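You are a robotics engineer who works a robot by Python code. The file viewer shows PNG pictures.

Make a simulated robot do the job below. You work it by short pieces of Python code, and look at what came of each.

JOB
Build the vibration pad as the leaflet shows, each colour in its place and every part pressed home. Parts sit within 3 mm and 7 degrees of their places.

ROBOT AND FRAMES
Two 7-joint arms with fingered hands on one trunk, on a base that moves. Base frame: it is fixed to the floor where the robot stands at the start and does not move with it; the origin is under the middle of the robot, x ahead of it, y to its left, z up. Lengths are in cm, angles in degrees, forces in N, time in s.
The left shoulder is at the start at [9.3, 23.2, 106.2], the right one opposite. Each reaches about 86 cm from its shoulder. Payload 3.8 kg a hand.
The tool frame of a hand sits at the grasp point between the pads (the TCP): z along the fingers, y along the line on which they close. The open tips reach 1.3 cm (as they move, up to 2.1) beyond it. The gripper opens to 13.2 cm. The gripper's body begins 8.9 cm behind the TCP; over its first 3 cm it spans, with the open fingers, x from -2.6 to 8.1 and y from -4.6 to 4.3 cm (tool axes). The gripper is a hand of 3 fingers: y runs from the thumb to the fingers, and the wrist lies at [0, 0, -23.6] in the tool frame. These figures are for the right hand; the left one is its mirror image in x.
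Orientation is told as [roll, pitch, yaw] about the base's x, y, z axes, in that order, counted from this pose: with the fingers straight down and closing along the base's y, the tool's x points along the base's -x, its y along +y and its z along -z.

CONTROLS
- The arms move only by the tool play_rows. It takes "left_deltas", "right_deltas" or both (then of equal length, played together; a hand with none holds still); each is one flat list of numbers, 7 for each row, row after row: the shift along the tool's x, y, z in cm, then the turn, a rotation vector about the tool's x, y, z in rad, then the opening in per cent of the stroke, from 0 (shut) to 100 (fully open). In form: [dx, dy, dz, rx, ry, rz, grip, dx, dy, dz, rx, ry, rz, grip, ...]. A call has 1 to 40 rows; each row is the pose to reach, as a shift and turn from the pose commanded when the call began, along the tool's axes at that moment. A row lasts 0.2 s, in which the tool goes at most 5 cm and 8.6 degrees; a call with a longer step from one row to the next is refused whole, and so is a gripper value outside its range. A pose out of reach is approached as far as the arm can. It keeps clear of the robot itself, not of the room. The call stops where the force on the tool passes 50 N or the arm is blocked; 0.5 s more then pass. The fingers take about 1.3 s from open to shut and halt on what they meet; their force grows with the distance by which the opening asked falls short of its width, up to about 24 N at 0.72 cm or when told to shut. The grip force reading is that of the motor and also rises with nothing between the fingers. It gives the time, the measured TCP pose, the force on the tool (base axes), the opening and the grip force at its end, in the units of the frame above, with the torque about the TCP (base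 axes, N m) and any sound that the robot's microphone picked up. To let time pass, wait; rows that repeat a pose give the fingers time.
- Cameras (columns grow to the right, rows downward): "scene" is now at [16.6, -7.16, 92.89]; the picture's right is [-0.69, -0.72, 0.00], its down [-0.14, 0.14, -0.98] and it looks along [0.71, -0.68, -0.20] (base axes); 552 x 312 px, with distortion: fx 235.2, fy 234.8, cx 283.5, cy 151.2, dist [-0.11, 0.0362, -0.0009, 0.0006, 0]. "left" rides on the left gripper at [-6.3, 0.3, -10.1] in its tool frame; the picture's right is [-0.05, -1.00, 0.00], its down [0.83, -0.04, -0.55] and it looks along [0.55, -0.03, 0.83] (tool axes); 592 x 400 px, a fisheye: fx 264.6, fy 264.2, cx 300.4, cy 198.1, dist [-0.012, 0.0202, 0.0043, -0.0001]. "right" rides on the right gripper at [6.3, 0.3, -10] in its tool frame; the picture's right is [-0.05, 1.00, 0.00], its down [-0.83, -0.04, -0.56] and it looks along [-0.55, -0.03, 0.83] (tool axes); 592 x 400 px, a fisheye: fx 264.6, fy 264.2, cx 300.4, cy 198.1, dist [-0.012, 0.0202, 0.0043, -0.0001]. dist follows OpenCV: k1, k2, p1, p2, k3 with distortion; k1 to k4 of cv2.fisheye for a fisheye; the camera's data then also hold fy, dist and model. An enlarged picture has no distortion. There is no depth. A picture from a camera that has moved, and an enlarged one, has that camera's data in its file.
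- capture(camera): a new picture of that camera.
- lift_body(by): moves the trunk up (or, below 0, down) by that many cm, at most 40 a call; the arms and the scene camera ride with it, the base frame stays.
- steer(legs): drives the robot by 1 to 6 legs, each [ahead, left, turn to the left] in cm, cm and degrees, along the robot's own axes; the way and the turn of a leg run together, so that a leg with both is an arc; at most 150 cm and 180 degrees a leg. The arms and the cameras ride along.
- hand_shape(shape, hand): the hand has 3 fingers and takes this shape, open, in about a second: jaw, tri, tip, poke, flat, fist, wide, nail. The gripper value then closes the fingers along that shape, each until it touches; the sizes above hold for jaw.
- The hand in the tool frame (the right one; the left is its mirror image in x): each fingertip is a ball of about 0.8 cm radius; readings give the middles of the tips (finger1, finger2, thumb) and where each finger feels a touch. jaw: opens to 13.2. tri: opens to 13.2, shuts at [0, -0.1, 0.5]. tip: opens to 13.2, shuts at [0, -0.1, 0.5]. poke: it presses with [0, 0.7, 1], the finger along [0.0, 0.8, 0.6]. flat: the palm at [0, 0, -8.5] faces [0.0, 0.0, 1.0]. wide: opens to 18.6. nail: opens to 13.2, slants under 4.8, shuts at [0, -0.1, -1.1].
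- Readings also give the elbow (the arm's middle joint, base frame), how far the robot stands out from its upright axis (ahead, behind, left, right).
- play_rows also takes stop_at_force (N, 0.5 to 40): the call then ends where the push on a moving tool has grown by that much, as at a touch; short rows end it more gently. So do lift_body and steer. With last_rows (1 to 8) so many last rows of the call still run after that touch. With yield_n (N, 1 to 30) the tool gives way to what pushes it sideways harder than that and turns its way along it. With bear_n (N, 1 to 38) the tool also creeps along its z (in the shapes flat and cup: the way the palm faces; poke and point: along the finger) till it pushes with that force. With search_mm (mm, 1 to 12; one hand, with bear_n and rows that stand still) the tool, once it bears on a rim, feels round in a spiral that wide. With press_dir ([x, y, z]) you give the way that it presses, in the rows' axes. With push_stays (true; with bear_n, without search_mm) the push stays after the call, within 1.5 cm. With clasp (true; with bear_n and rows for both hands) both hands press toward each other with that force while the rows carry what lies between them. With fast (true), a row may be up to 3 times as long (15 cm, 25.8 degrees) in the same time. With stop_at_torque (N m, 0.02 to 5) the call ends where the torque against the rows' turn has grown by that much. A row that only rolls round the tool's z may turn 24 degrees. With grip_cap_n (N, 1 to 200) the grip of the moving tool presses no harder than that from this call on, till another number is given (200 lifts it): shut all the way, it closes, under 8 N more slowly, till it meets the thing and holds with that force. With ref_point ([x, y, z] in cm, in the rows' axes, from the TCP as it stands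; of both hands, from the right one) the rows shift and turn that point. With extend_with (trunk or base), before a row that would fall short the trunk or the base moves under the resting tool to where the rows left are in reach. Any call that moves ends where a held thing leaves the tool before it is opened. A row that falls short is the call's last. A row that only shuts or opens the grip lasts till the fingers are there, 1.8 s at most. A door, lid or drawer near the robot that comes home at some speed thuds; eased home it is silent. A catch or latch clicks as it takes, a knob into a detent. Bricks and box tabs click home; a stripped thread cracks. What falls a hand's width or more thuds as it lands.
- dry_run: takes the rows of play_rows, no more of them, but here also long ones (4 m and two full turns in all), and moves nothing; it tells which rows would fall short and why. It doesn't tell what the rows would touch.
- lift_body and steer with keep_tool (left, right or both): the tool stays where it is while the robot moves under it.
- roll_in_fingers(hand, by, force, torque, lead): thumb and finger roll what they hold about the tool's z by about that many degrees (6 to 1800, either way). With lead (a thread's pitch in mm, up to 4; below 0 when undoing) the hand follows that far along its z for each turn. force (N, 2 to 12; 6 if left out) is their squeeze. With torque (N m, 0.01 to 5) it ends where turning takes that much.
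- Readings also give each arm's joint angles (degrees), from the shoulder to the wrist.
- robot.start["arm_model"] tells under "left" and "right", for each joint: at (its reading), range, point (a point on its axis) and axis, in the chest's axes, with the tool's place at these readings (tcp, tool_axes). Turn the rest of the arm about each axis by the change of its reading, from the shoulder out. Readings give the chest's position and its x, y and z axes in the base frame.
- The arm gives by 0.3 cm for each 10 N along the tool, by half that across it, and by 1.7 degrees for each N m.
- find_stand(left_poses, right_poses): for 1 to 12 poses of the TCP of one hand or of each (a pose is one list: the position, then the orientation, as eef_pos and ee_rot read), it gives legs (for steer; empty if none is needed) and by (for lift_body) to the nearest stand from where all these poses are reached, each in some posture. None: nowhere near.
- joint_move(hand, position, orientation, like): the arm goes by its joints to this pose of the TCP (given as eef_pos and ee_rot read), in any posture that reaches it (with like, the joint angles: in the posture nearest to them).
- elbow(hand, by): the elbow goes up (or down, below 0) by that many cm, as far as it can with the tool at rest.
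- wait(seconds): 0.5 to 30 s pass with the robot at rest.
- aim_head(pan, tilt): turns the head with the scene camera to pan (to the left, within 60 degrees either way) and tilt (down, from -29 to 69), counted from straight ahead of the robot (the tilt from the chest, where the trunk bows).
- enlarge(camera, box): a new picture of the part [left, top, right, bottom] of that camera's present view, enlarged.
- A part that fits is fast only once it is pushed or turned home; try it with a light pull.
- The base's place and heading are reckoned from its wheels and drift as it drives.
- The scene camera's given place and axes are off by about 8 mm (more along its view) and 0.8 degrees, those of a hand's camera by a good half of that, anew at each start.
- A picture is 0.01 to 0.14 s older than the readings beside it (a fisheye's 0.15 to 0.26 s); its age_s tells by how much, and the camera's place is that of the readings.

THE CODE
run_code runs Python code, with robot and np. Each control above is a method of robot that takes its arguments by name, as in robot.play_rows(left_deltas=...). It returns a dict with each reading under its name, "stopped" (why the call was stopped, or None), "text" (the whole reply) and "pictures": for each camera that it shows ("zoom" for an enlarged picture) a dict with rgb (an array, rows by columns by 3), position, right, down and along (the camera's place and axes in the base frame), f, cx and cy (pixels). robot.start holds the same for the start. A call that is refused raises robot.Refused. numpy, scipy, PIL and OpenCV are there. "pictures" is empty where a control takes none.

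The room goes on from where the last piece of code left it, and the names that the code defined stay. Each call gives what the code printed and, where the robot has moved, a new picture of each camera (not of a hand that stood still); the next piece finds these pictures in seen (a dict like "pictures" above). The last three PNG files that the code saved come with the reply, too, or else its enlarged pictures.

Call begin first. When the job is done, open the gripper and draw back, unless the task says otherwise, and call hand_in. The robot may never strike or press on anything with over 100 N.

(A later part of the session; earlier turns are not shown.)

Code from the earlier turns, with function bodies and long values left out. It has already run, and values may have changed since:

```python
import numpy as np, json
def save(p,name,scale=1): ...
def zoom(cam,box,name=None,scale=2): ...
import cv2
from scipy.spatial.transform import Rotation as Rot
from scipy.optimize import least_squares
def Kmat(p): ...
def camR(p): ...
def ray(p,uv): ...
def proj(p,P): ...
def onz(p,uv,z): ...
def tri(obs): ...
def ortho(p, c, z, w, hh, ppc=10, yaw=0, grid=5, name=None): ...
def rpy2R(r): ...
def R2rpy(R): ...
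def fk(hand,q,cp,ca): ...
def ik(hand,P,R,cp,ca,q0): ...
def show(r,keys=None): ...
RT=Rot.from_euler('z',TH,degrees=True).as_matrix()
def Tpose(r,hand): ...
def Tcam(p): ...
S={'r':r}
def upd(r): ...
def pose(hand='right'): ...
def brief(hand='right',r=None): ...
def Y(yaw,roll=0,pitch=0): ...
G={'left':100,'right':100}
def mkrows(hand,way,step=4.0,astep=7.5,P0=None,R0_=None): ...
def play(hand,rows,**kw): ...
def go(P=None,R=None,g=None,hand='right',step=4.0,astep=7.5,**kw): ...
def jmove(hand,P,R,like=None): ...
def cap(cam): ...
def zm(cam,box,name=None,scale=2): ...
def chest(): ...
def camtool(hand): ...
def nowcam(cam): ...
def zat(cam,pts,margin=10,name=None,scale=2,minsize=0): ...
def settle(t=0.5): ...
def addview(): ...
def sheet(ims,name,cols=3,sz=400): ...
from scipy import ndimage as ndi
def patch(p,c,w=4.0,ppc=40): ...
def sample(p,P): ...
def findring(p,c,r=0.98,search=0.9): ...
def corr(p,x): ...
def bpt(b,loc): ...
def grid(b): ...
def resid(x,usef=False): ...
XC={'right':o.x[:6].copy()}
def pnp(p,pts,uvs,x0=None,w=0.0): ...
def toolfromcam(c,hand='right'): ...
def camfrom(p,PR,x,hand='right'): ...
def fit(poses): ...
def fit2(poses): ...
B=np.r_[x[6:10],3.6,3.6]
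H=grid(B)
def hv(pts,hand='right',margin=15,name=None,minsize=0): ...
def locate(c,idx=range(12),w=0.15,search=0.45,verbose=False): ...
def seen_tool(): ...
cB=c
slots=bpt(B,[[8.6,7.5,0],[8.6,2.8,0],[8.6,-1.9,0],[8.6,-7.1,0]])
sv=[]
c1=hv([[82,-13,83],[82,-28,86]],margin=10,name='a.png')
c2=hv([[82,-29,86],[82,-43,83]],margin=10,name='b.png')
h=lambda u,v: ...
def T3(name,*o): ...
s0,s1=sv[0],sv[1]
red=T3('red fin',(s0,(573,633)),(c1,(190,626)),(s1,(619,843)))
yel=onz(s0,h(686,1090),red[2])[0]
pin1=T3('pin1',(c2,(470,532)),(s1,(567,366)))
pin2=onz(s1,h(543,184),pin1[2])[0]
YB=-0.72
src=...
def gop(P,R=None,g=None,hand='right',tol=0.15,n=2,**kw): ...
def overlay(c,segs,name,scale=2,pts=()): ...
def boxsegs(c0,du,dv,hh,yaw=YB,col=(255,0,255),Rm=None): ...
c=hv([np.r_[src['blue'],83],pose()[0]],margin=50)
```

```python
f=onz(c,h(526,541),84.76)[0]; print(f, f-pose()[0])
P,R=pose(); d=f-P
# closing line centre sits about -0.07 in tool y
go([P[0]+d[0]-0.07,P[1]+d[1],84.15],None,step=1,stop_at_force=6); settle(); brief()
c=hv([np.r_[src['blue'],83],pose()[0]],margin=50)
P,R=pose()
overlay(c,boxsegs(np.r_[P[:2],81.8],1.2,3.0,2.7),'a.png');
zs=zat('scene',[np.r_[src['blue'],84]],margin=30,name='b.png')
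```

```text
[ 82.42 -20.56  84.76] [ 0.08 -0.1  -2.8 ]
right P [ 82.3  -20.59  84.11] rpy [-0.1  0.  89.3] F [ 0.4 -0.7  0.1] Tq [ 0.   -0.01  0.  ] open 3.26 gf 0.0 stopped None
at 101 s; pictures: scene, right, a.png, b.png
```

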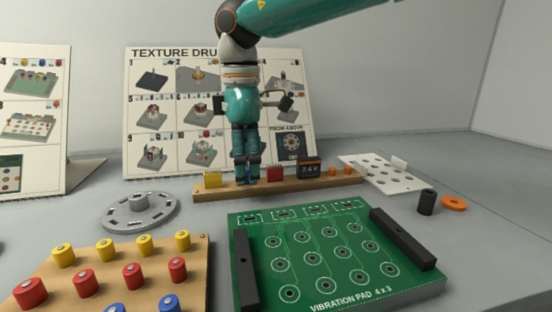

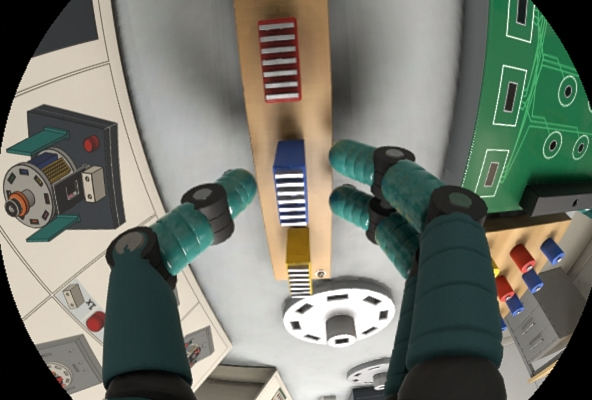

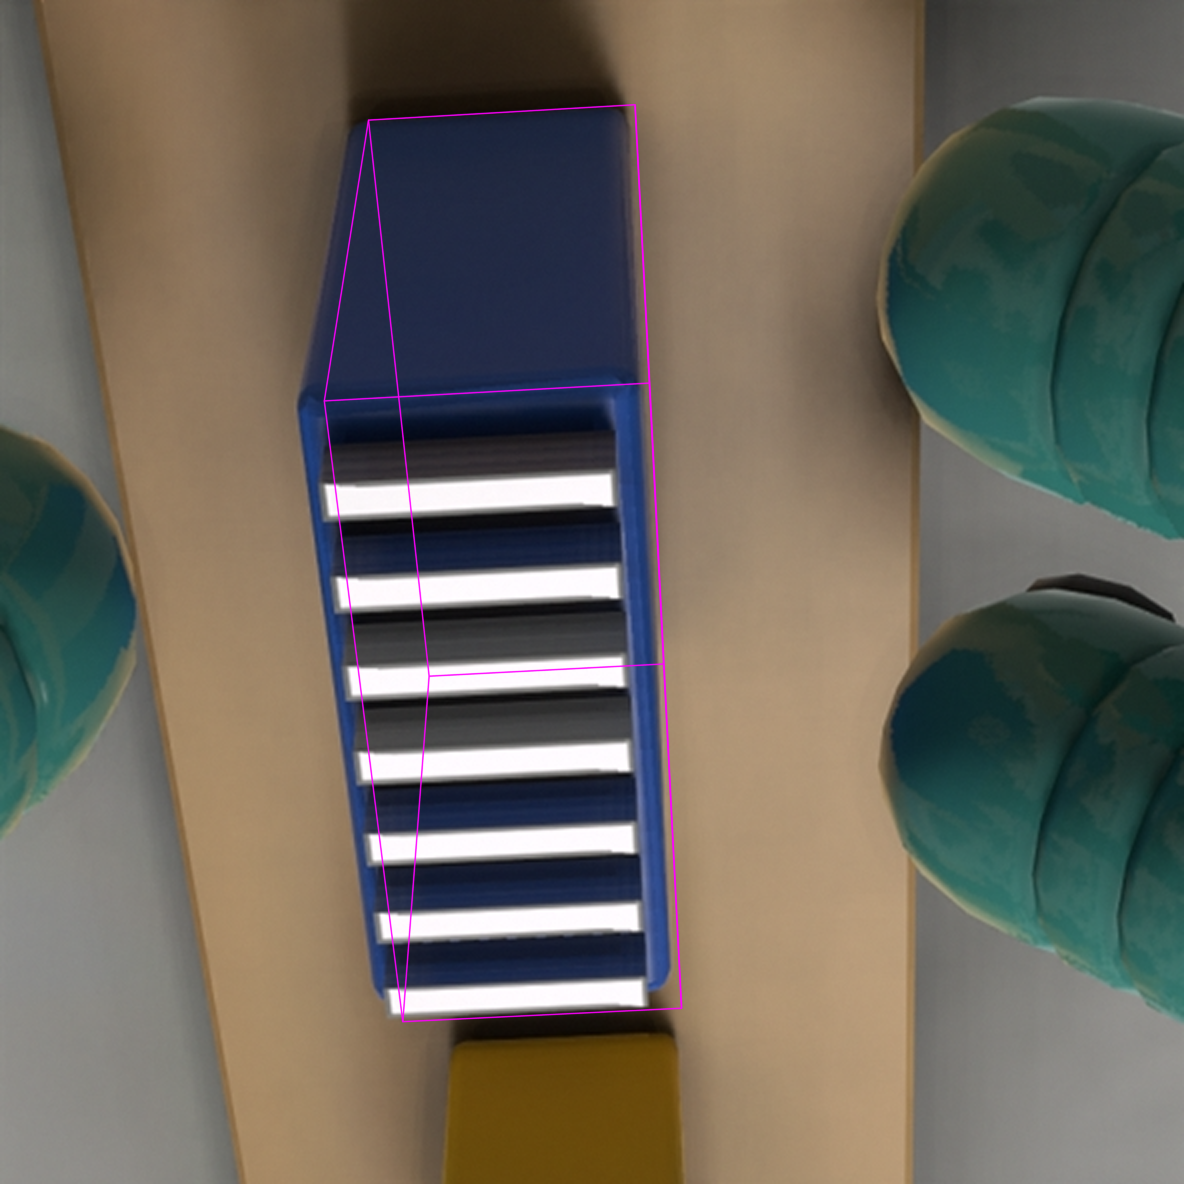

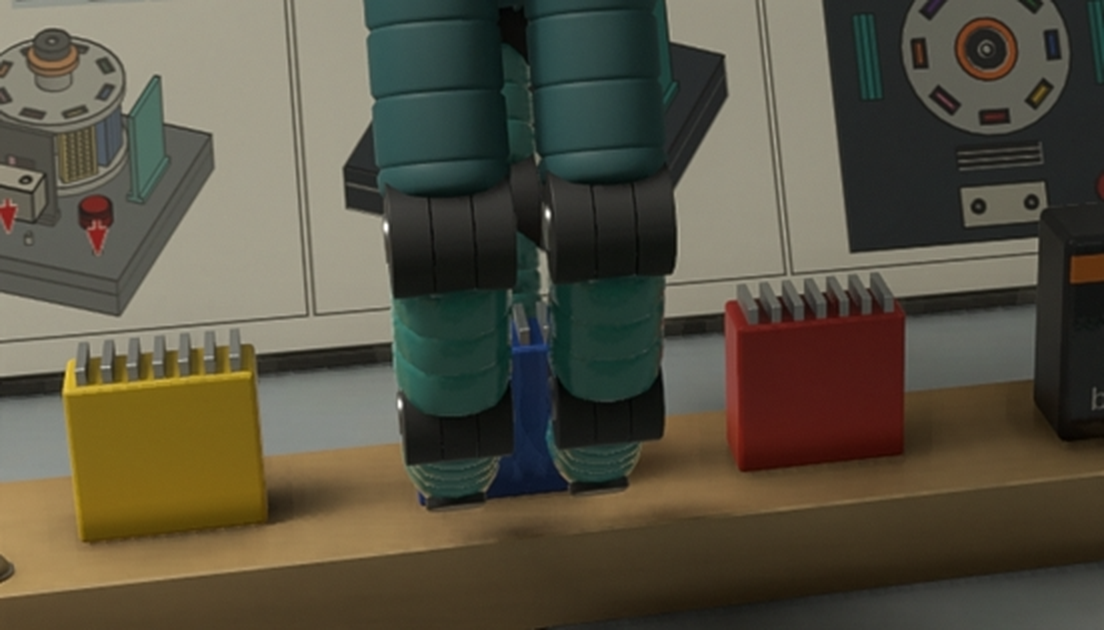

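```python
def tcam(c,hand='right'):
    # camera expressed in the tool frame
    return camfrom(c,(np.zeros(3),np.eye(3)),XC[hand],hand)
def inhand(name=None,box=(235,115,350,230),scale=2):
    return tcam(zm('right',box,name,scale))
i0=inhand()
r=go(g=0,grip_cap_n=20); r=settle(); brief(); print(r['right_fingertips']); print([l for l in r['text'].split('\n') if 'touch' in l or 'sound' in l])
i1=inhand()
P,R=pose(); Pg=P.copy()
r=go(P+[0,0,2.0],None,step=0.3,stop_at_force=12); brief(); r=settle(); brief(); print(r['right_fingertips'])
i2=inhand()
sheet([i0,i1,i2],'a.png',3,400)
zs=zat('scene',[np.r_[src['blue'],84]],margin=25,name='b.png')
```

```text
right P [ 82.29 -20.59  84.12] rpy [-0.1  0.  89.2] F [-0.6 -0.   0.3] Tq [0.01 0.05 0.  ] open 1.08 gf 19.8 stopped None
[[1.21, 1.14, 0.49], [-1.18, 1.12, 0.53], [-0.05, -1.36, 0.26]]
['right_touch: [[1.13, 0.61, 0.53], [-1.23, 0.62, 0.45], [0.01, -0.67, 0.27]]']
right P [ 82.33 -20.53  86.24] rpy [-0.2 -0.1 89.4] F [-0.6 -0.3 -0.1] Tq [-0.01 -0.01  0.04] open 1.09 gf 19.9 stopped None
right P [ 82.33 -20.53  86.2 ] rpy [-0.1 -0.1 89.4] F [-0.6 -0.5  0.7] Tq [ 0.02 -0.01  0.02] open 1.09 gf 20.1 stopped None
[[1.21, 1.14, 0.49], [-1.18, 1.12, 0.53], [-0.05, -1.36, 0.26]]
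at 106 s; pictures: scene, right, a.png, b.png
```

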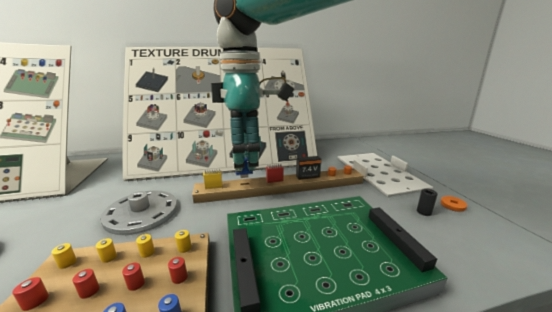

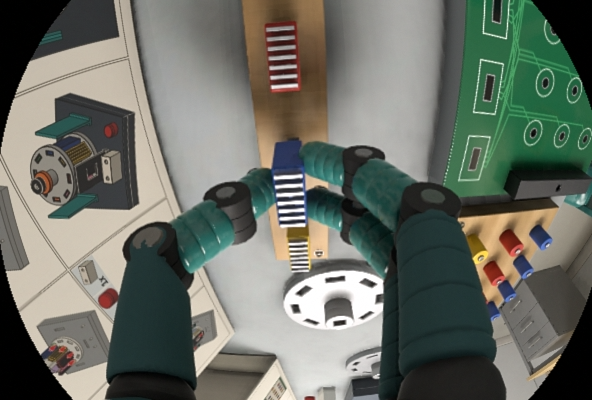

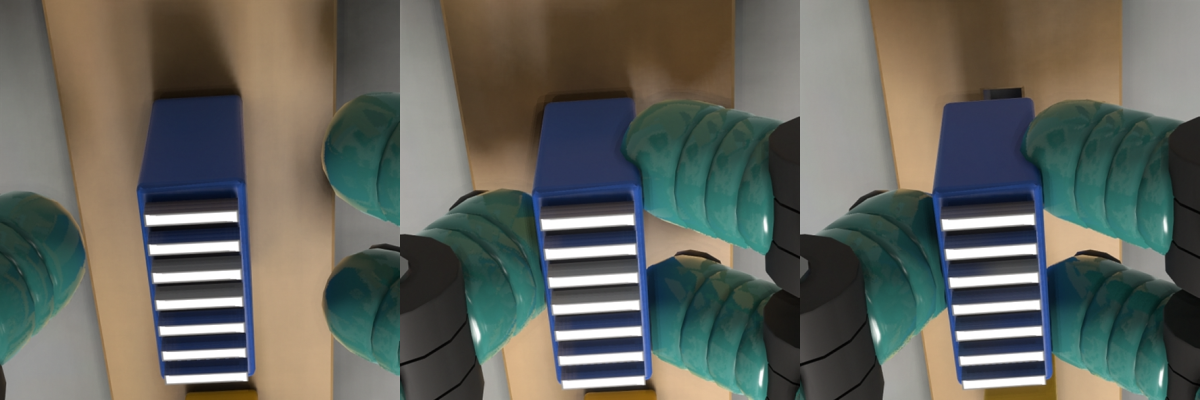

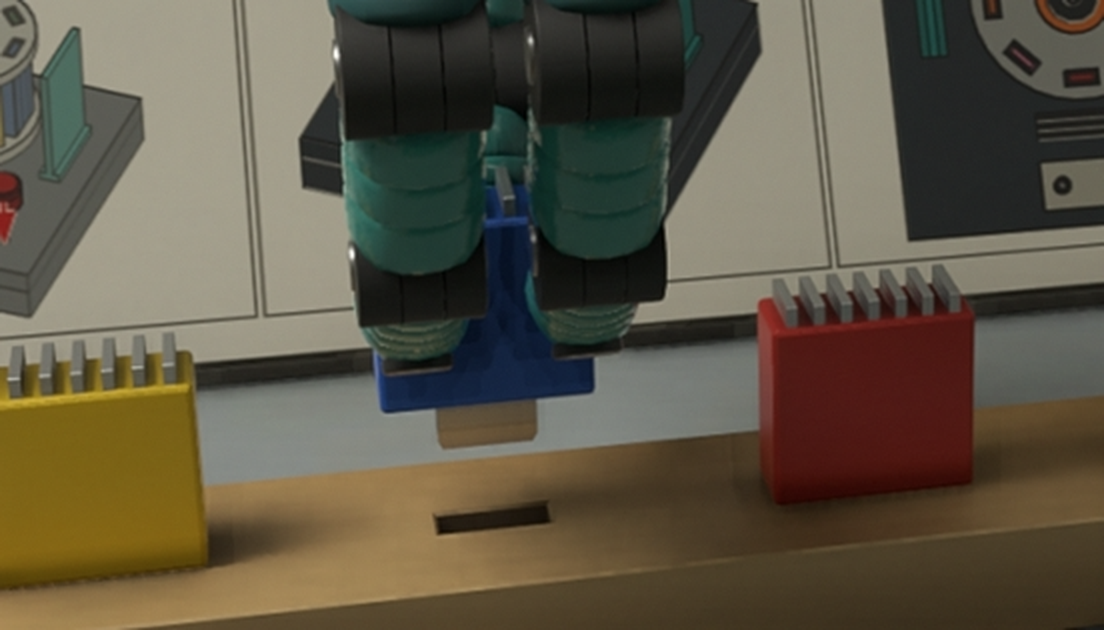

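```python
def hsv(a): return cv2.cvtColor(np.clip(np.nan_to_num(a),0,255).astype(np.uint8),cv2.COLOR_RGB2HSV).astype(int)
def cmask(a,col):
    q=hsv(a); hu,s_,v=q[...,0],q[...,1],q[...,2]
    if col=='blue': return (hu>104)&(hu<130)&(s_>70)
    if col=='red': return ((hu<6)|(hu>170))&(s_>130)
    if col=='yellow': return (hu>19)&(hu<32)&(s_>175)
    if col=='orange': return (hu>5)&(hu<16)&(s_>150)
    if col=='batt': return (v<60)&(s_<110)
def tplane(c,z,xr=(-2.5,2.5),yr=(-1.5,1.5),ppc=100):
    xs=np.arange(xr[1],xr[0],-1/ppc); ys=np.arange(yr[0],yr[1],1/ppc)
    P=np.stack(np.broadcast_arrays(xs[:,None],ys[None,:],np.array(z)),-1).astype(float)
    return sample(c,P),xs,ys
def fins(c,z):
    a,xs,ys=tplane(c,z,(-2,2),(-1.2,1.2)); a=np.nan_to_num(a); q=hsv(a)
    cand=(q[...,1]<50); thr=0.72*np.percentile(q[...,2][150:250,100:140],97)
    m=(cand&(q[...,2]>thr)).astype(np.uint8); m=cv2.morphologyEx(m,cv2.MORPH_OPEN,np.ones((5,5),np.uint8))
    n,lab,st,ce=cv2.connectedComponentsWithStats(m); out=[]
    for i in range(1,n):
        if 85<st[i,2]<125 and 8<st[i,3]<28: out.append([xs[0]-ce[i,1]/100,ys[0]+ce[i,0]/100,st[i,2]/100])
    return np.array(out)
def modpose(c,col,zb,half=1.5,hfin=2.95):
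    a,xs,ys=tplane(c,zb,(0,3.2),(-1.5,1.5)); m=cv2.morphologyEx(cmask(a,col).astype(np.uint8),cv2.MORPH_OPEN,np.ones((7,7),np.uint8))
    n,lab,st,ce=cv2.connectedComponentsWithStats(m); i=1+st[1:,4].argmax(); m=lab==i
    r0=np.where(m.sum(1)>50)[0][0]; row=np.where(m[r0+10])[0]; yl,yr=ys[row[0]],ys[row[-1]]
    F=fins(c,zb-hfin); print('bottom edge x %.2f y %.2f..%.2f'%(xs[r0],yl,yr),'fins',len(F),F.mean(0) if len(F) else None,'pitch',np.diff(F[:,0]).mean() if len(F)>1 else None)
    sl=np.polyfit(F[:,0],F[:,1],1)[0] if len(F)>2 else 0
    bot=np.array([xs[r0]-half,(yl+yr)/2-sl*half,zb]); top=np.r_[F[:,:2].mean(0),zb-hfin] if len(F)==7 else bot-[0,0,hfin]
    print('  bot',bot,'top',top,'yaw',np.degrees(sl).round(2)); return bot,top,np.degrees(sl)
for c in (i0,i1,i2): bot,top,yw=modpose(c,'blue',2.31)
```

```text
bottom edge x 1.49 y -0.69..0.50 fins 7 [ 0.02 -0.08  1.05] pitch -0.399466811131932
  bot [-0.01 -0.1   2.31] top [ 0.02 -0.08 -0.64] yaw 0.36
bottom edge x 1.45 y -0.81..0.43 fins 7 [-0.04 -0.13  1.07] pitch -0.4031605293324281
  bot [-0.05 -0.19  2.31] top [-0.04 -0.13 -0.64] yaw 0.02
bottom edge x 1.45 y -0.82..0.41 fins 7 [-0.04 -0.12  1.07] pitch -0.4032484836962957
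  bot [-0.05 -0.2   2.31] top [-0.04 -0.12 -0.64] yaw -0.13
at 106 s; pictures: none, as the robot has not moved
```

```python
def mkmodel(rects,rr=0.975):
    Ps=[];Ns=[];ids=[]
    for k,(i,j) in enumerate([(i,j) for i in range(3) for j in range(4)]):
        for a in np.linspace(0,2*np.pi,24,endpoint=False):
            n=np.array([np.cos(a),np.sin(a),0]); Ps.append(np.array([(1-i)*3.6,(1.5-j)*3.6,0])+rr*n); Ns.append(n); ids.append(k)
    for k,(cu,cv_,du,dv) in enumerate(rects):
        for sgn in(1,-1):
            for t in np.linspace(-dv/2+0.3,dv/2-0.3,10): Ps.append([cu+sgn*du/2,cv_+t,0]); Ns.append([sgn,0,0]); ids.append(100+10*k+(0 if sgn>0 else 1))
            for t in np.linspace(-du/2+0.3,du/2-0.3,6): Ps.append([cu+t,cv_+sgn*dv/2,0]); Ns.append([0,sgn,0]); ids.append(100+10*k+(2 if sgn>0 else 3))
    Ps=bpt(B,Ps); Ns=bpt(np.r_[0,0,0,B[3]],Ns); return Ps,Ns,np.array(ids)
def ridges(c,Ps,Ns,s):
    ts=np.arange(-s-0.14,s+0.1401,0.01); a=sample(c,Ps[:,None,:]+ts[None,:,None]*Ns[:,None,:])
    ok=np.isfinite(a).all((1,2)); a=np.nan_to_num(a); g=ndi.gaussian_filter1d(a[...,0],1.5,axis=1); k=13
    con=g[:,k:-k]-np.maximum(g[:,:-2*k],g[:,2*k:]); j=con.argmax(1); ii=np.arange(len(Ps)); pk=con[ii,j]; j=j+k
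    lo,hi,mid=a[ii,j-k],a[ii,j+k],a[ii,j]
    green=lambda q:(q[:,1]>=q[:,0]-2)&(q[:,1]>=q[:,2]+2)&((q[:,1]-q[:,2])>0.3*(q[:,1]-q[:,0]))
    ok&=(pk>14)&green(lo)&green(hi)&(mid[:,0]>0.72*mid[:,1])
    W=np.stack([g[ii,j+d] for d in range(-k,k+1)],1); W=W-np.linspace(W[:,0],W[:,-1],2*k+1).T; w=np.clip(W-0.5*W.max(1,keepdims=True),0,None)
    t=ts[j]+0.01*(w*np.arange(-k,k+1)).sum(1)/(w.sum(1)+1e-9)
    return ok,t
RECTS=[[8.6,7.5,1.75,3.2],[8.6,2.8,1.75,3.2],[8.6,-1.9,1.75,3.2],[8.6,-7.1,1.75,4.6]]
MP,MN,MI=mkmodel(RECTS)
ok,t=ridges(cB,MP,MN,0.15)
for k in np.unique(MI): m=ok&(MI==k); print(k,m.sum(),np.round(np.median(t[m]),3) if m.any() else None,end=' | ')
def loc2(c,sp=0.1,sr=0.2,s0=0.35,verbose=False):
    c0=c; x=np.zeros(6); n=0
    for s_ in (s0,min(s0,0.15),0.08):
        ok,t=ridges(c,MP,MN,s_)
        if ok.sum()<15: print('loc2: few',ok.sum()); c=dict(c); c['n']=0; return c
        P_,N_=MP[ok],MN[ok]; uv=proj(c,P_+t[ok,None]*N_)
        Tn=np.c_[-N_[:,1],N_[:,0],0*N_[:,0]]; d=proj(c,P_+0.01*Tn)-proj(c,P_); nn=np.c_[-d[:,1],d[:,0]]; nn/=np.linalg.norm(nn,axis=1,keepdims=True)
        sc=np.median(np.linalg.norm(d,axis=1))/0.01
        def f(x):
            e=((proj(corr(c0,x),P_)-uv)*nn).sum(1)/(0.012*sc)
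            fs=3.0 if s_>0.2 else 1.0
            e=np.sign(e)*fs*np.sqrt(np.log1p((e/fs)**2))
            return np.r_[e*0.6,x[:3]/sp,x[3:]/sr]
        o=least_squares(f,x); x=o.x; c=corr(c0,x)
    e=((proj(c,P_)-uv)*nn).sum(1)/sc; c['n']=int((np.abs(e)<0.03).sum()); c['x']=x
    if verbose: print('loc2 n',c['n'],'/',len(e),'mad mm',round(np.median(np.abs(e))*10,3),'x',x)
    return c
print(); c=loc2(cB,verbose=True)
zs=zat('scene',np.r_[H,slots],margin=14)
overlay(zs,[],'a.png',pts=[(p_,(255,0,255)) for p_ in np.r_[H,slots]]);
```

```text
0 24 -0.05 | 1 24 -0.051 | 2 24 -0.051 | 3 24 -0.05 | 4 24 -0.051 | 5 24 -0.049 | 6 24 -0.049 | 7 24 -0.047 | 8 24 -0.05 | 9 24 -0.049 | 10 24 -0.048 | 11 24 -0.047 | 100 10 -0.004 | 101 10 0.001 | 102 6 -0.025 | 103 6 -0.019 | 110 10 0.002 | 111 10 -0.003 | 112 6 -0.012 | 113 6 -0.031 | 120 10 0.008 | 121 10 -0.007 | 122 6 -0.004 | 123 6 -0.032 | 130 10 0.014 | 131 10 -0.014 | 132 6 -0.019 | 133 6 -0.023 | 
loc2 n 207 / 416 mad mm 0.304 x [ 0.01  0.   -0.06 -0.09 -0.06  0.04]
at 106 s; pictures: a.png
```

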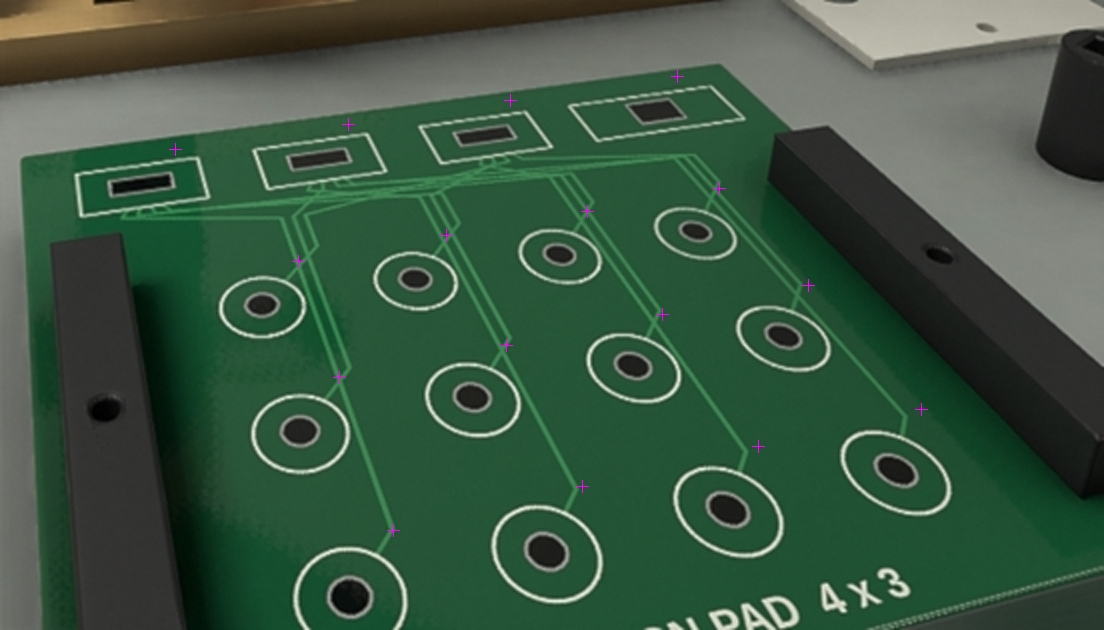

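```python
RECTS=[[8.6,7.5,1.75,3.155],[8.6,2.8,1.75,3.155],[8.6,-1.9,1.75,3.155],[8.6,-7.1,1.75,4.555]]
MP,MN,MI=mkmodel(RECTS,0.925)
loc2(cB,verbose=True)
uv=[(262,305),(415,279),(559,255),(696,232),(300,431),(472,397),(633,366),(783,336),(350,597),(547,552),(728,510),(896,470),(141,185),(319,159),(484,135),(656,111)]
c,s_,x=pnp(zs,np.r_[H,slots],[h(*a) for a in uv],w=0.02); print(s_,x)
c=loc2(c,sp=0.5,sr=1,verbose=True)
def relx(c0,c1):
    R=camR(c0); return np.r_[R.T@(c1['position']-c0['position']),np.degrees(Rot.from_matrix(R.T@camR(c1)).as_rotvec())]
XC['scene']=relx(zs,c); print(XC['scene'],c['position'])
def sv_(pts,margin=14,minsize=0): return corr(zat('scene',pts,margin=margin,minsize=minsize),XC['scene'])
def same(c,z):
    q=dict(z); q.update({k:c[k] for k in('position','right','down','along')}); return q
def partgo(tip_tool,target,R,**kw): return go(np.asarray(target)-R@tip_tool,R,**kw)
tip=np.array([-0.02,-0.22,2.95])
Rp=Y(90+B[3])@Rot.from_rotvec([np.radians(-1.0),0,0]).as_matrix()
print(Rp@(bot-top)/2.95)
P,R=pose(); go(P+[0,0,2.5]); partgo(tip,slots[0]+[0,0,3.0],Rp,step=2.5); partgo(tip,slots[0]+[0,0,0.6],Rp,step=1); settle(); brief()
def hview(box=(200,10,480,260)):
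    z=zm('right',box); return loc2(camfrom(z,pose(),XC['right']),verbose=True)
c=hview(); P,R=toolfromcam(c); print('seen tool',P,R2rpy(R),'tip',P+R@tip,'err',P+R@tip-slots[0]); save(c,'a.png',1.5)
cs=loc2(sv_(np.r_[H,slots]),sp=0.15,sr=0.2,verbose=True)
z=same(cs,zat('scene',[slots[0]+[0,0,1]],margin=25))
overlay(z,boxsegs(P+R@tip,0.4,1.4,0.7)+boxsegs(slots[0],0.5,1.5,0,col=(0,255,255)),'b.png');
```

```text
loc2 n 416 / 416 mad mm 0.028 x [ 0.05  0.02  0.01  0.06 -0.14 -0.02]
0.17314398548595733 [ 0.49 -0.7   0.67  0.12  0.37 -0.63]
loc2 n 407 / 407 mad mm 0.05 x [-0.01 -0.04 -0.05 -0.01  0.01  0.  ]
[ 0.48 -0.73  0.62  0.12  0.38 -0.63] [ 44.18 -17.04 101.56]
[ 0.01  0.   -1.  ]
right P [ 70.68 -20.    85.77] rpy [ 1.   0.  89.5] F [-0.3  0.3  0.2] Tq [-0.02 -0.01  0.01] open 1.08 gf 20.0 stopped None
loc2 n 207 / 207 mad mm 0.029 x [ 0.21  0.23  0.07  0.29 -0.24 -0.04]
seen tool [ 70.53 -19.81  85.82] [ 0.79  0.31 89.41] tip [ 70.71 -19.81  82.87] err [-0.01 -0.03  0.61]
loc2 n 397 / 397 mad mm 0.05 x [0.   0.   0.   0.01 0.   0.01]
at 109 s; pictures: scene, right, a.png, b.png
```

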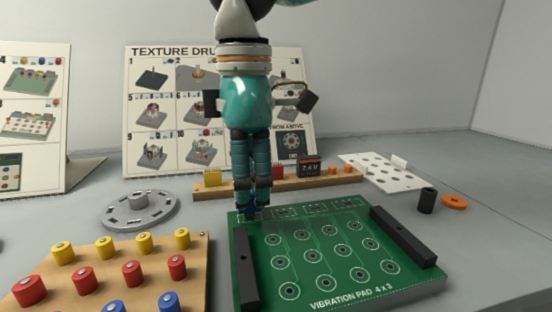

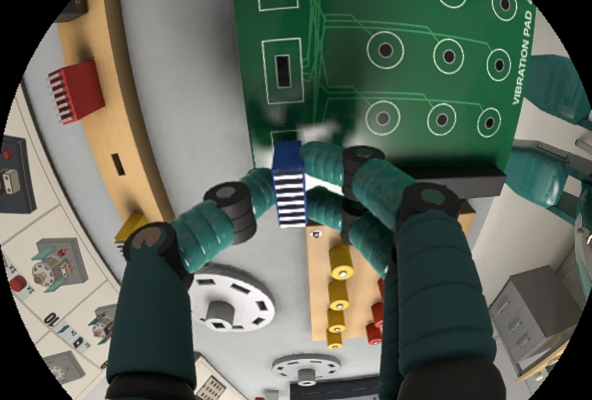

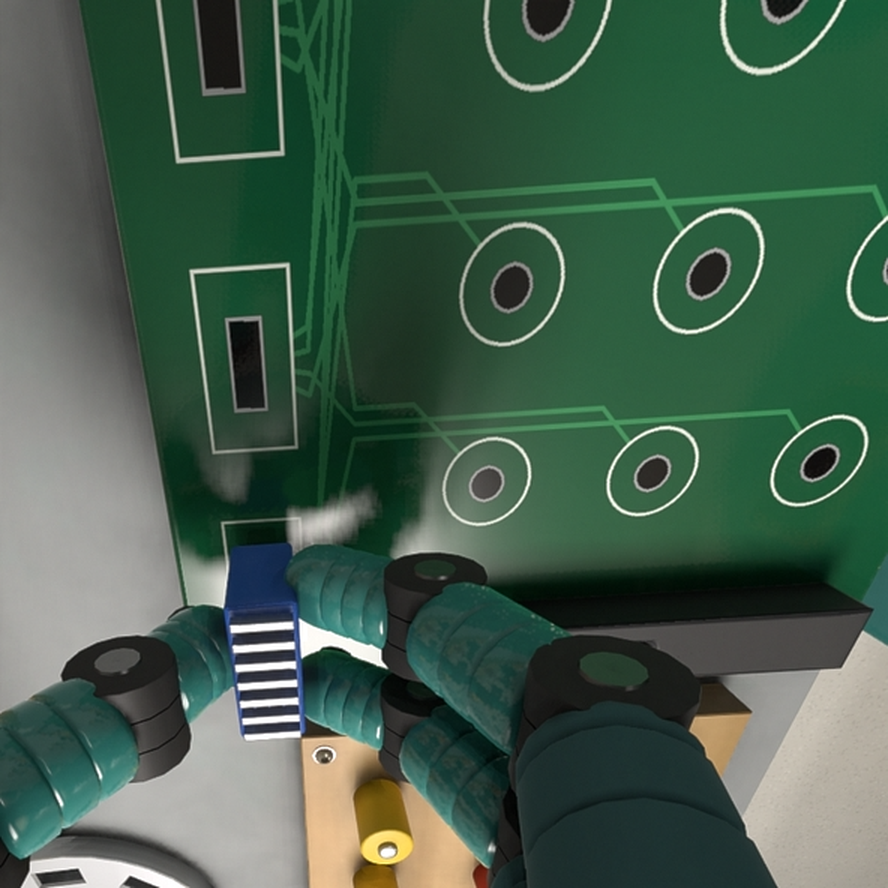

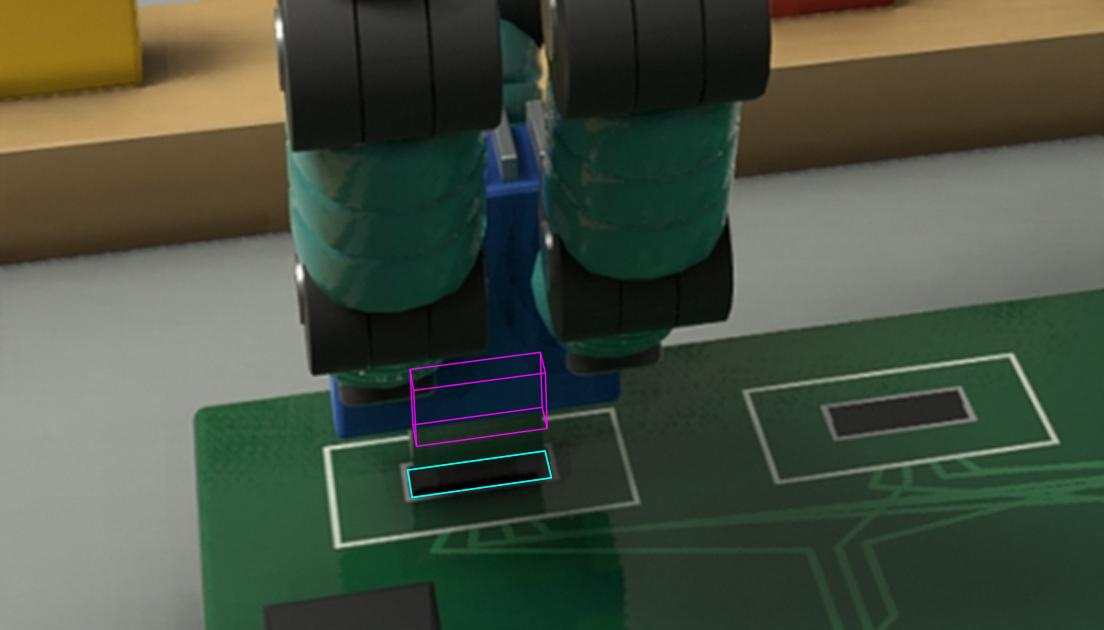

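```python
def extra(r):
    ks=[l for l in r['text'].split('\n') if not any(l.startswith(k) for k in('time','left_','right_eef','right_ee_','right_ft','right_wrist','right_open','right_finger','right_shape','right_joint','right_elbow','trunk','robot x','stands','chest','head','right joints','left joints'))]
    if ks: print('   >',' | '.join(ks))
def rel(d,n=1,g=None,hand='right',**kw):
    P,R=pose(hand); d=np.asarray(d,float); rows=[np.r_[R.T@d*(i+1)/n,0,0,0,G[hand] if g is None else g] for i in range(n)]
    return play(hand,rows,**kw)
r=rel([0,0,-1.35],n=10,stop_at_force=5); brief(); extra(r); r=settle(); brief()
c=hview(); P,R=toolfromcam(c); print('seen tool',P,R2rpy(R),'tip err',P+R@tip-slots[0])
i3=inhand(); modpose(i3,'blue',2.25)
z=same(cs,zat('scene',[slots[0]+[0,0,1]],margin=25)); save(z,'b.png',2)
```

```text
STOPPED: stopped in row 8 (right hand): the force on the tool changed by as much as was asked; the commanded pose now lies on the row's line, as far along as the tool got
right P [ 70.71 -20.07  85.42] rpy [ 1.   0.  89.5] F [-0.3 -0.1  0.8] Tq [-0.03 -0.03  0.02] open 1.09 gf 20.3 stopped stopped in row 8 (right hand): the force on the tool changed by as much as was asked; the commanded pose now lies on the row's line, as far along as the tool got
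   > right_touch: [[1.25, 0.57, 0.39], [-1.25, 0.64, 0.49], [-0.05, -0.68, 0.35]] | stopped in row 8 (right hand): the force on the tool changed by as much as was asked; the commanded pose now lies on the row's line, as far along as the tool got
right P [ 70.72 -20.06  85.42] rpy [ 1.   0.  89.5] F [-0.  -1.   0.1] Tq [ 0.02 -0.01 -0.02] open 1.09 gf 20.1 stopped None
loc2 n 189 / 189 mad mm 0.026 x [ 0.25  0.24  0.2   0.25 -0.28 -0.05]
seen tool [ 70.55 -19.78  85.37] [ 0.75  0.27 89.39] tip err [ 0.   -0.    0.16]
bottom edge x 1.48 y -0.84..0.42 fins 7 [-0.02 -0.13  1.06] pitch -0.3987132503198912
  bot [-0.02 -0.2   2.25] top [-0.02 -0.13 -0.7 ] yaw -0.24
at 112 s; pictures: scene, right, b.png
```

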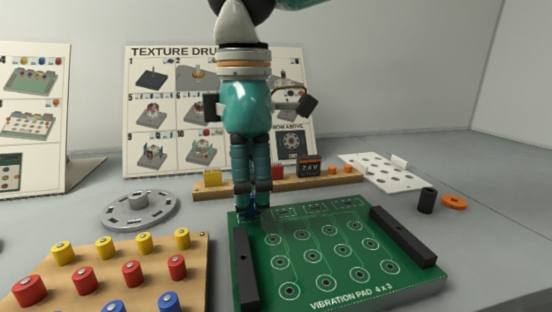

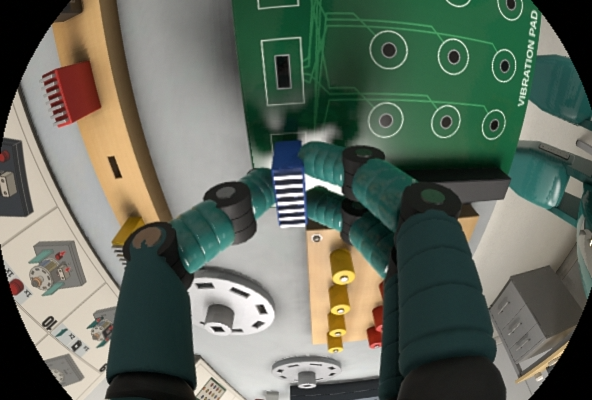

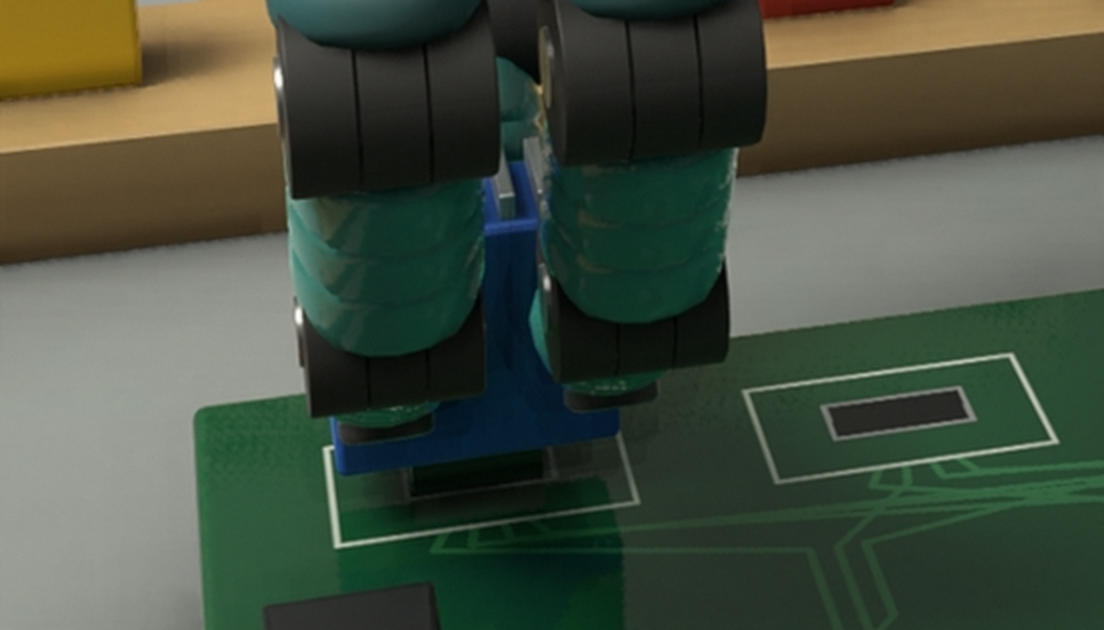

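```python
def still(n,hand='right',g=None,**kw): return play(hand,[[0,0,0,0,0,0,G[hand] if g is None else g]]*n,**kw)
r=still(6,bear_n=8); brief(); extra(r)
c=hview(); P,R=toolfromcam(c); print('seen tool',P,R2rpy(R),'tip err',P+R@tip-slots[0])
i3=inhand(); modpose(i3,'blue',2.25)
z=same(cs,zat('scene',[slots[0]+[0,0,1]],margin=25)); save(z,'b.png',2)
```

```text
right P [ 70.63 -19.94  85.08] rpy [ 1.2  0.3 89.4] F [-0.4 -1.6  8. ] Tq [-0.04  0.01 -0.01] open 1.1 gf 20.1 stopped None
   > right_mean force: [-0.35, -0.64, 5.85] | right_touch: [[1.23, 0.62, 0.44], [-1.2, 0.59, 0.42], [0.01, -0.72, 0.3]]
loc2 n 183 / 183 mad mm 0.024 x [ 0.13  0.24  0.04  0.26 -0.17 -0.03]
seen tool [ 70.56 -19.75  85.16] [ 1.06  0.57 89.34] tip err [-0.    0.01 -0.05]
bottom edge x 1.48 y -0.85..0.42 fins 7 [-0.05 -0.12  1.07] pitch -0.3988098011504004
  bot [-0.02 -0.21  2.25] top [-0.05 -0.12 -0.7 ] yaw -0.15
at 113 s; pictures: scene, b.png
```

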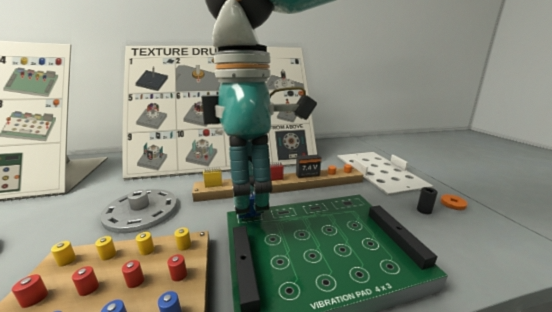

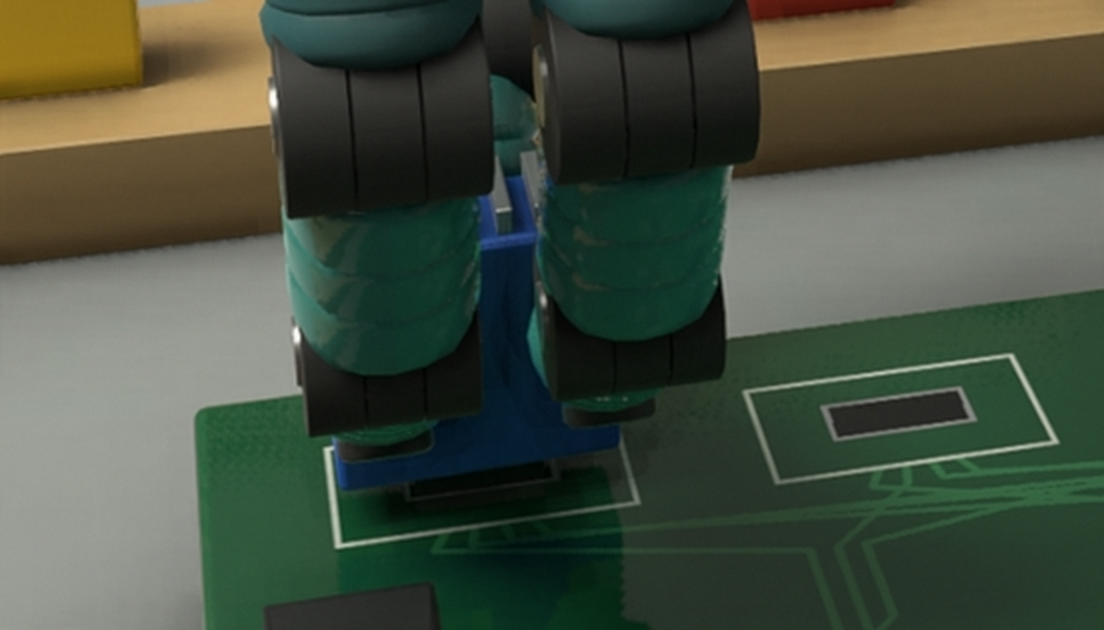

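```python
def chk(col='blue',k=0,zb=2.25):
    c=hview(); P,R=toolfromcam(c); print('seen tool',P,R2rpy(R),'tip err',P+R@tip-slots[k])
    i3=inhand(); modpose(i3,col,zb)
    z=same(cs,zat('scene',[slots[k]+[0,0,1]],margin=25)); save(z,'b.png',1.5)
r=still(8,bear_n=14,grip_cap_n=24); brief(); extra(r); chk()
```

```text
right P [ 70.62 -20.02  84.5 ] rpy [ 1.1  0.2 89.4] F [-0.8 -2.7 13.3] Tq [-0.01  0.01  0.01] open 1.15 gf 24.4 stopped None
   > right_mean force: [-0.84, -2.12, 10.58] | right_touch: [[1.22, 0.48, 0.36], [-1.18, 0.64, 0.4], [-0.08, -0.69, 0.29]] | heard: snap
loc2 n 174 / 174 mad mm 0.024 x [ 0.09  0.3   0.05  0.23 -0.21 -0.03]
seen tool [ 70.58 -19.78  84.6 ] [ 0.93  0.45 89.31] tip err [ 0.03 -0.01 -0.61]
bottom edge x 1.45 y -0.84..0.44 fins 6 [ 0.13 -0.14  1.08] pitch -0.4062307460071777
  bot [-0.05 -0.2   2.25] top [-0.05 -0.2  -0.7 ] yaw -0.16
at 115 s; pictures: scene, right, b.png
```

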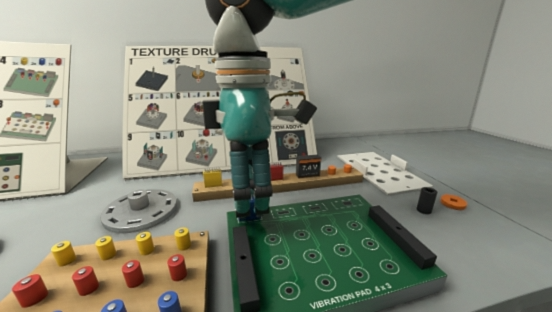

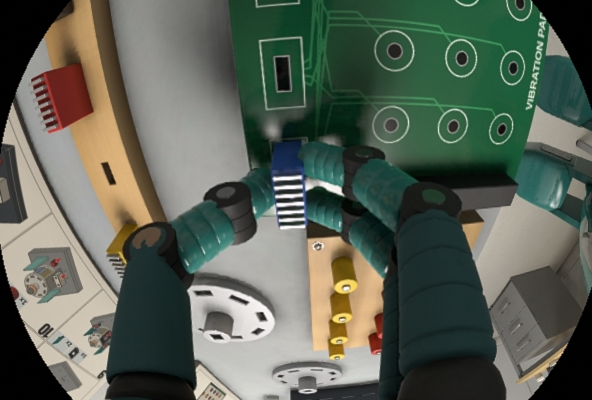

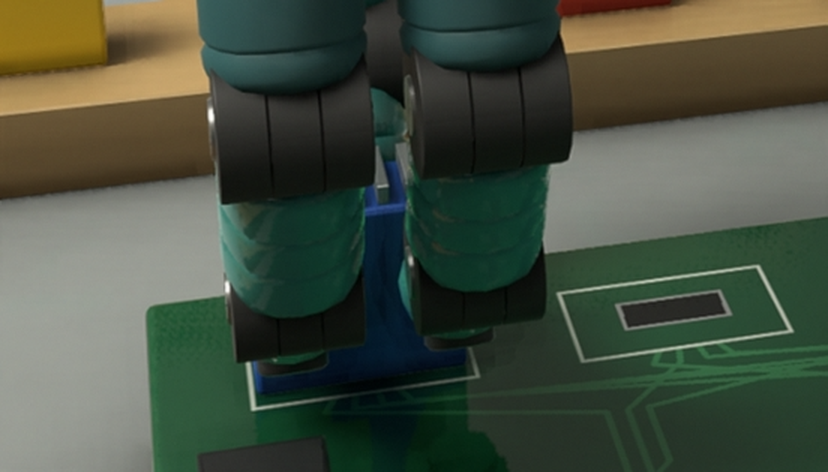

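```python
r=still(5,bear_n=17); brief(); extra(r); c=hview(); print(toolfromcam(c)[0])
r=settle(); brief()
r=rel([0,0,0.3],n=3,stop_at_force=3); brief(); extra(r); r=settle(); brief(); c=hview(); print(toolfromcam(c)[0])
```

```text
right P [ 70.63 -20.02  84.47] rpy [ 1.1  0.2 89.4] F [-1.1 -3.1 16.7] Tq [0.02 0.03 0.  ] open 1.18 gf 24.2 stopped None
   > right_mean force: [-1.74, -2.87, 16.06] | right_touch: [[1.26, 0.55, 0.48], [-1.23, 0.53, 0.45], [-0.03, -0.68, 0.32]]
loc2 n 173 / 173 mad mm 0.026 x [ 0.1   0.3   0.05  0.21 -0.2  -0.03]
[ 70.59 -19.78  84.58]
right P [ 70.63 -20.02  84.47] rpy [ 1.1  0.2 89.4] F [-1.2 -3.8 18.1] Tq [ 0.04 -0.01  0.  ] open 1.18 gf 24.5 stopped None
right P [ 70.62 -20.03  84.49] rpy [ 1.1  0.2 89.4] F [-0.2 -2.1 12.8] Tq [ 0.01 -0.01  0.03] open 1.18 gf 24.1 stopped None
   > right_touch: [[1.2, 0.56, 0.43], [-1.26, 0.69, 0.37], [-0.02, -0.69, 0.25]]
right P [ 70.62 -20.03  84.49] rpy [ 1.1  0.2 89.4] F [-1.1 -3.  13.1] Tq [ 0.    0.   -0.03] open 1.18 gf 23.8 stopped None
loc2 n 174 / 174 mad mm 0.024 x [ 0.09  0.31  0.04  0.23 -0.18 -0.02]
[ 70.59 -19.79  84.61]
at 118 s; pictures: scene, 216_zoom.png, 220_zoom.png
```

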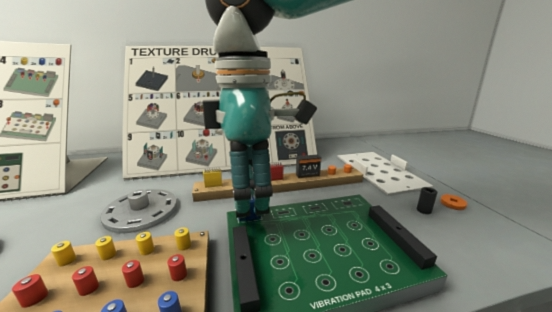

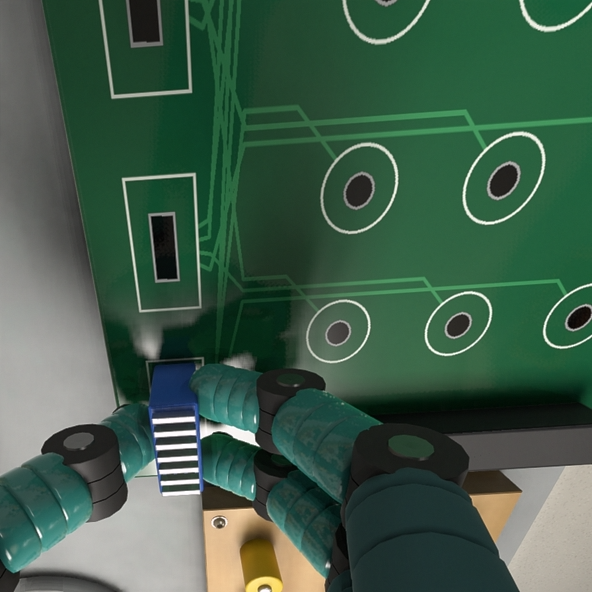

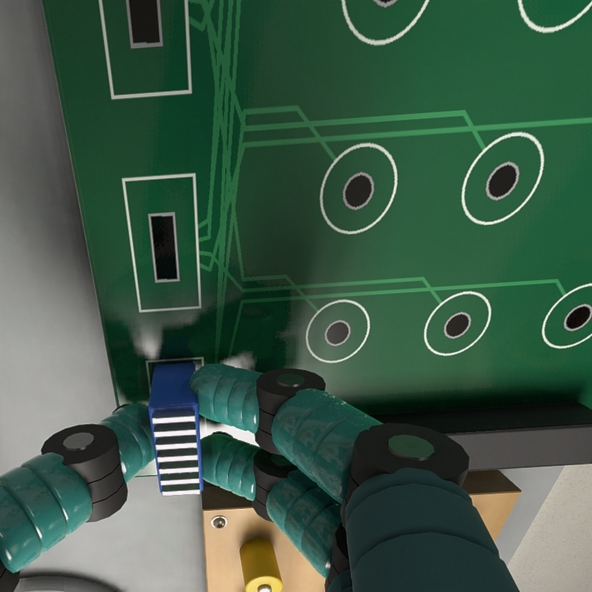

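```python
def Fz(hand='right'):
    r=S['r']; k=hand+'_mean force'
    return (RT.T@np.array(r[hand+'_ft_force']))
def meanF(hand='right',t=0.5):
    r=settle(t); k=hand+'_mean force'
    return RT.T@np.array(r[k] if k in r else r[hand+'_ft_force'])
for i in range(5):
    F=meanF(); print(F,pose()[0])
    if F[2]<-2: break
    rel([0,0,float(np.clip((F[2]+3)*0.035,0.08,0.45))],n=2)
c=hview(); print(toolfromcam(c)[0])
rel([0,0,-0.1]); r=go(g=22); brief(); extra(r)
rel([0,0,4],n=4); settle(); brief()
z=same(cs,zat('scene',[slots[0]+[0,0,1.3]],margin=25)); overlay(z,boxsegs(slots[0],1.2,3.0,2.7),'b.png');
```

```text
[-0.6  -2.38 12.52] [ 70.62 -20.03  84.49]
[ 1.8  -1.    2.15] [ 70.6  -20.04  84.55]
[ 2.37 -1.08  0.37] [ 70.59 -19.94  84.58]
[ 1.4  -0.03 -1.78] [ 70.61 -19.95  84.61]
[ 2.13  0.22 -5.28] [ 70.6  -19.9   84.71]
loc2 n 177 / 177 mad mm 0.024 x [ 0.1   0.14  0.04  0.23 -0.16  0.02]
[ 70.54 -19.79  84.73]
right P [ 70.6  -19.86  84.7 ] rpy [ 1.3  0.2 89.5] F [ 0.3  0.3 -0.2] Tq [0.01 0.02 0.01] open 3.0 gf 0.1 stopped None
   > right_mean force: [0.31, -0.54, 0.13]
right P [ 70.67 -19.76  88.78] rpy [ 1.3  0.2 89.5] F [-0.2 -0.3 -0.7] Tq [ 0.   -0.03 -0.01] open 3.02 gf 0.1 stopped None
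at 127 s; pictures: scene, right, b.png
```

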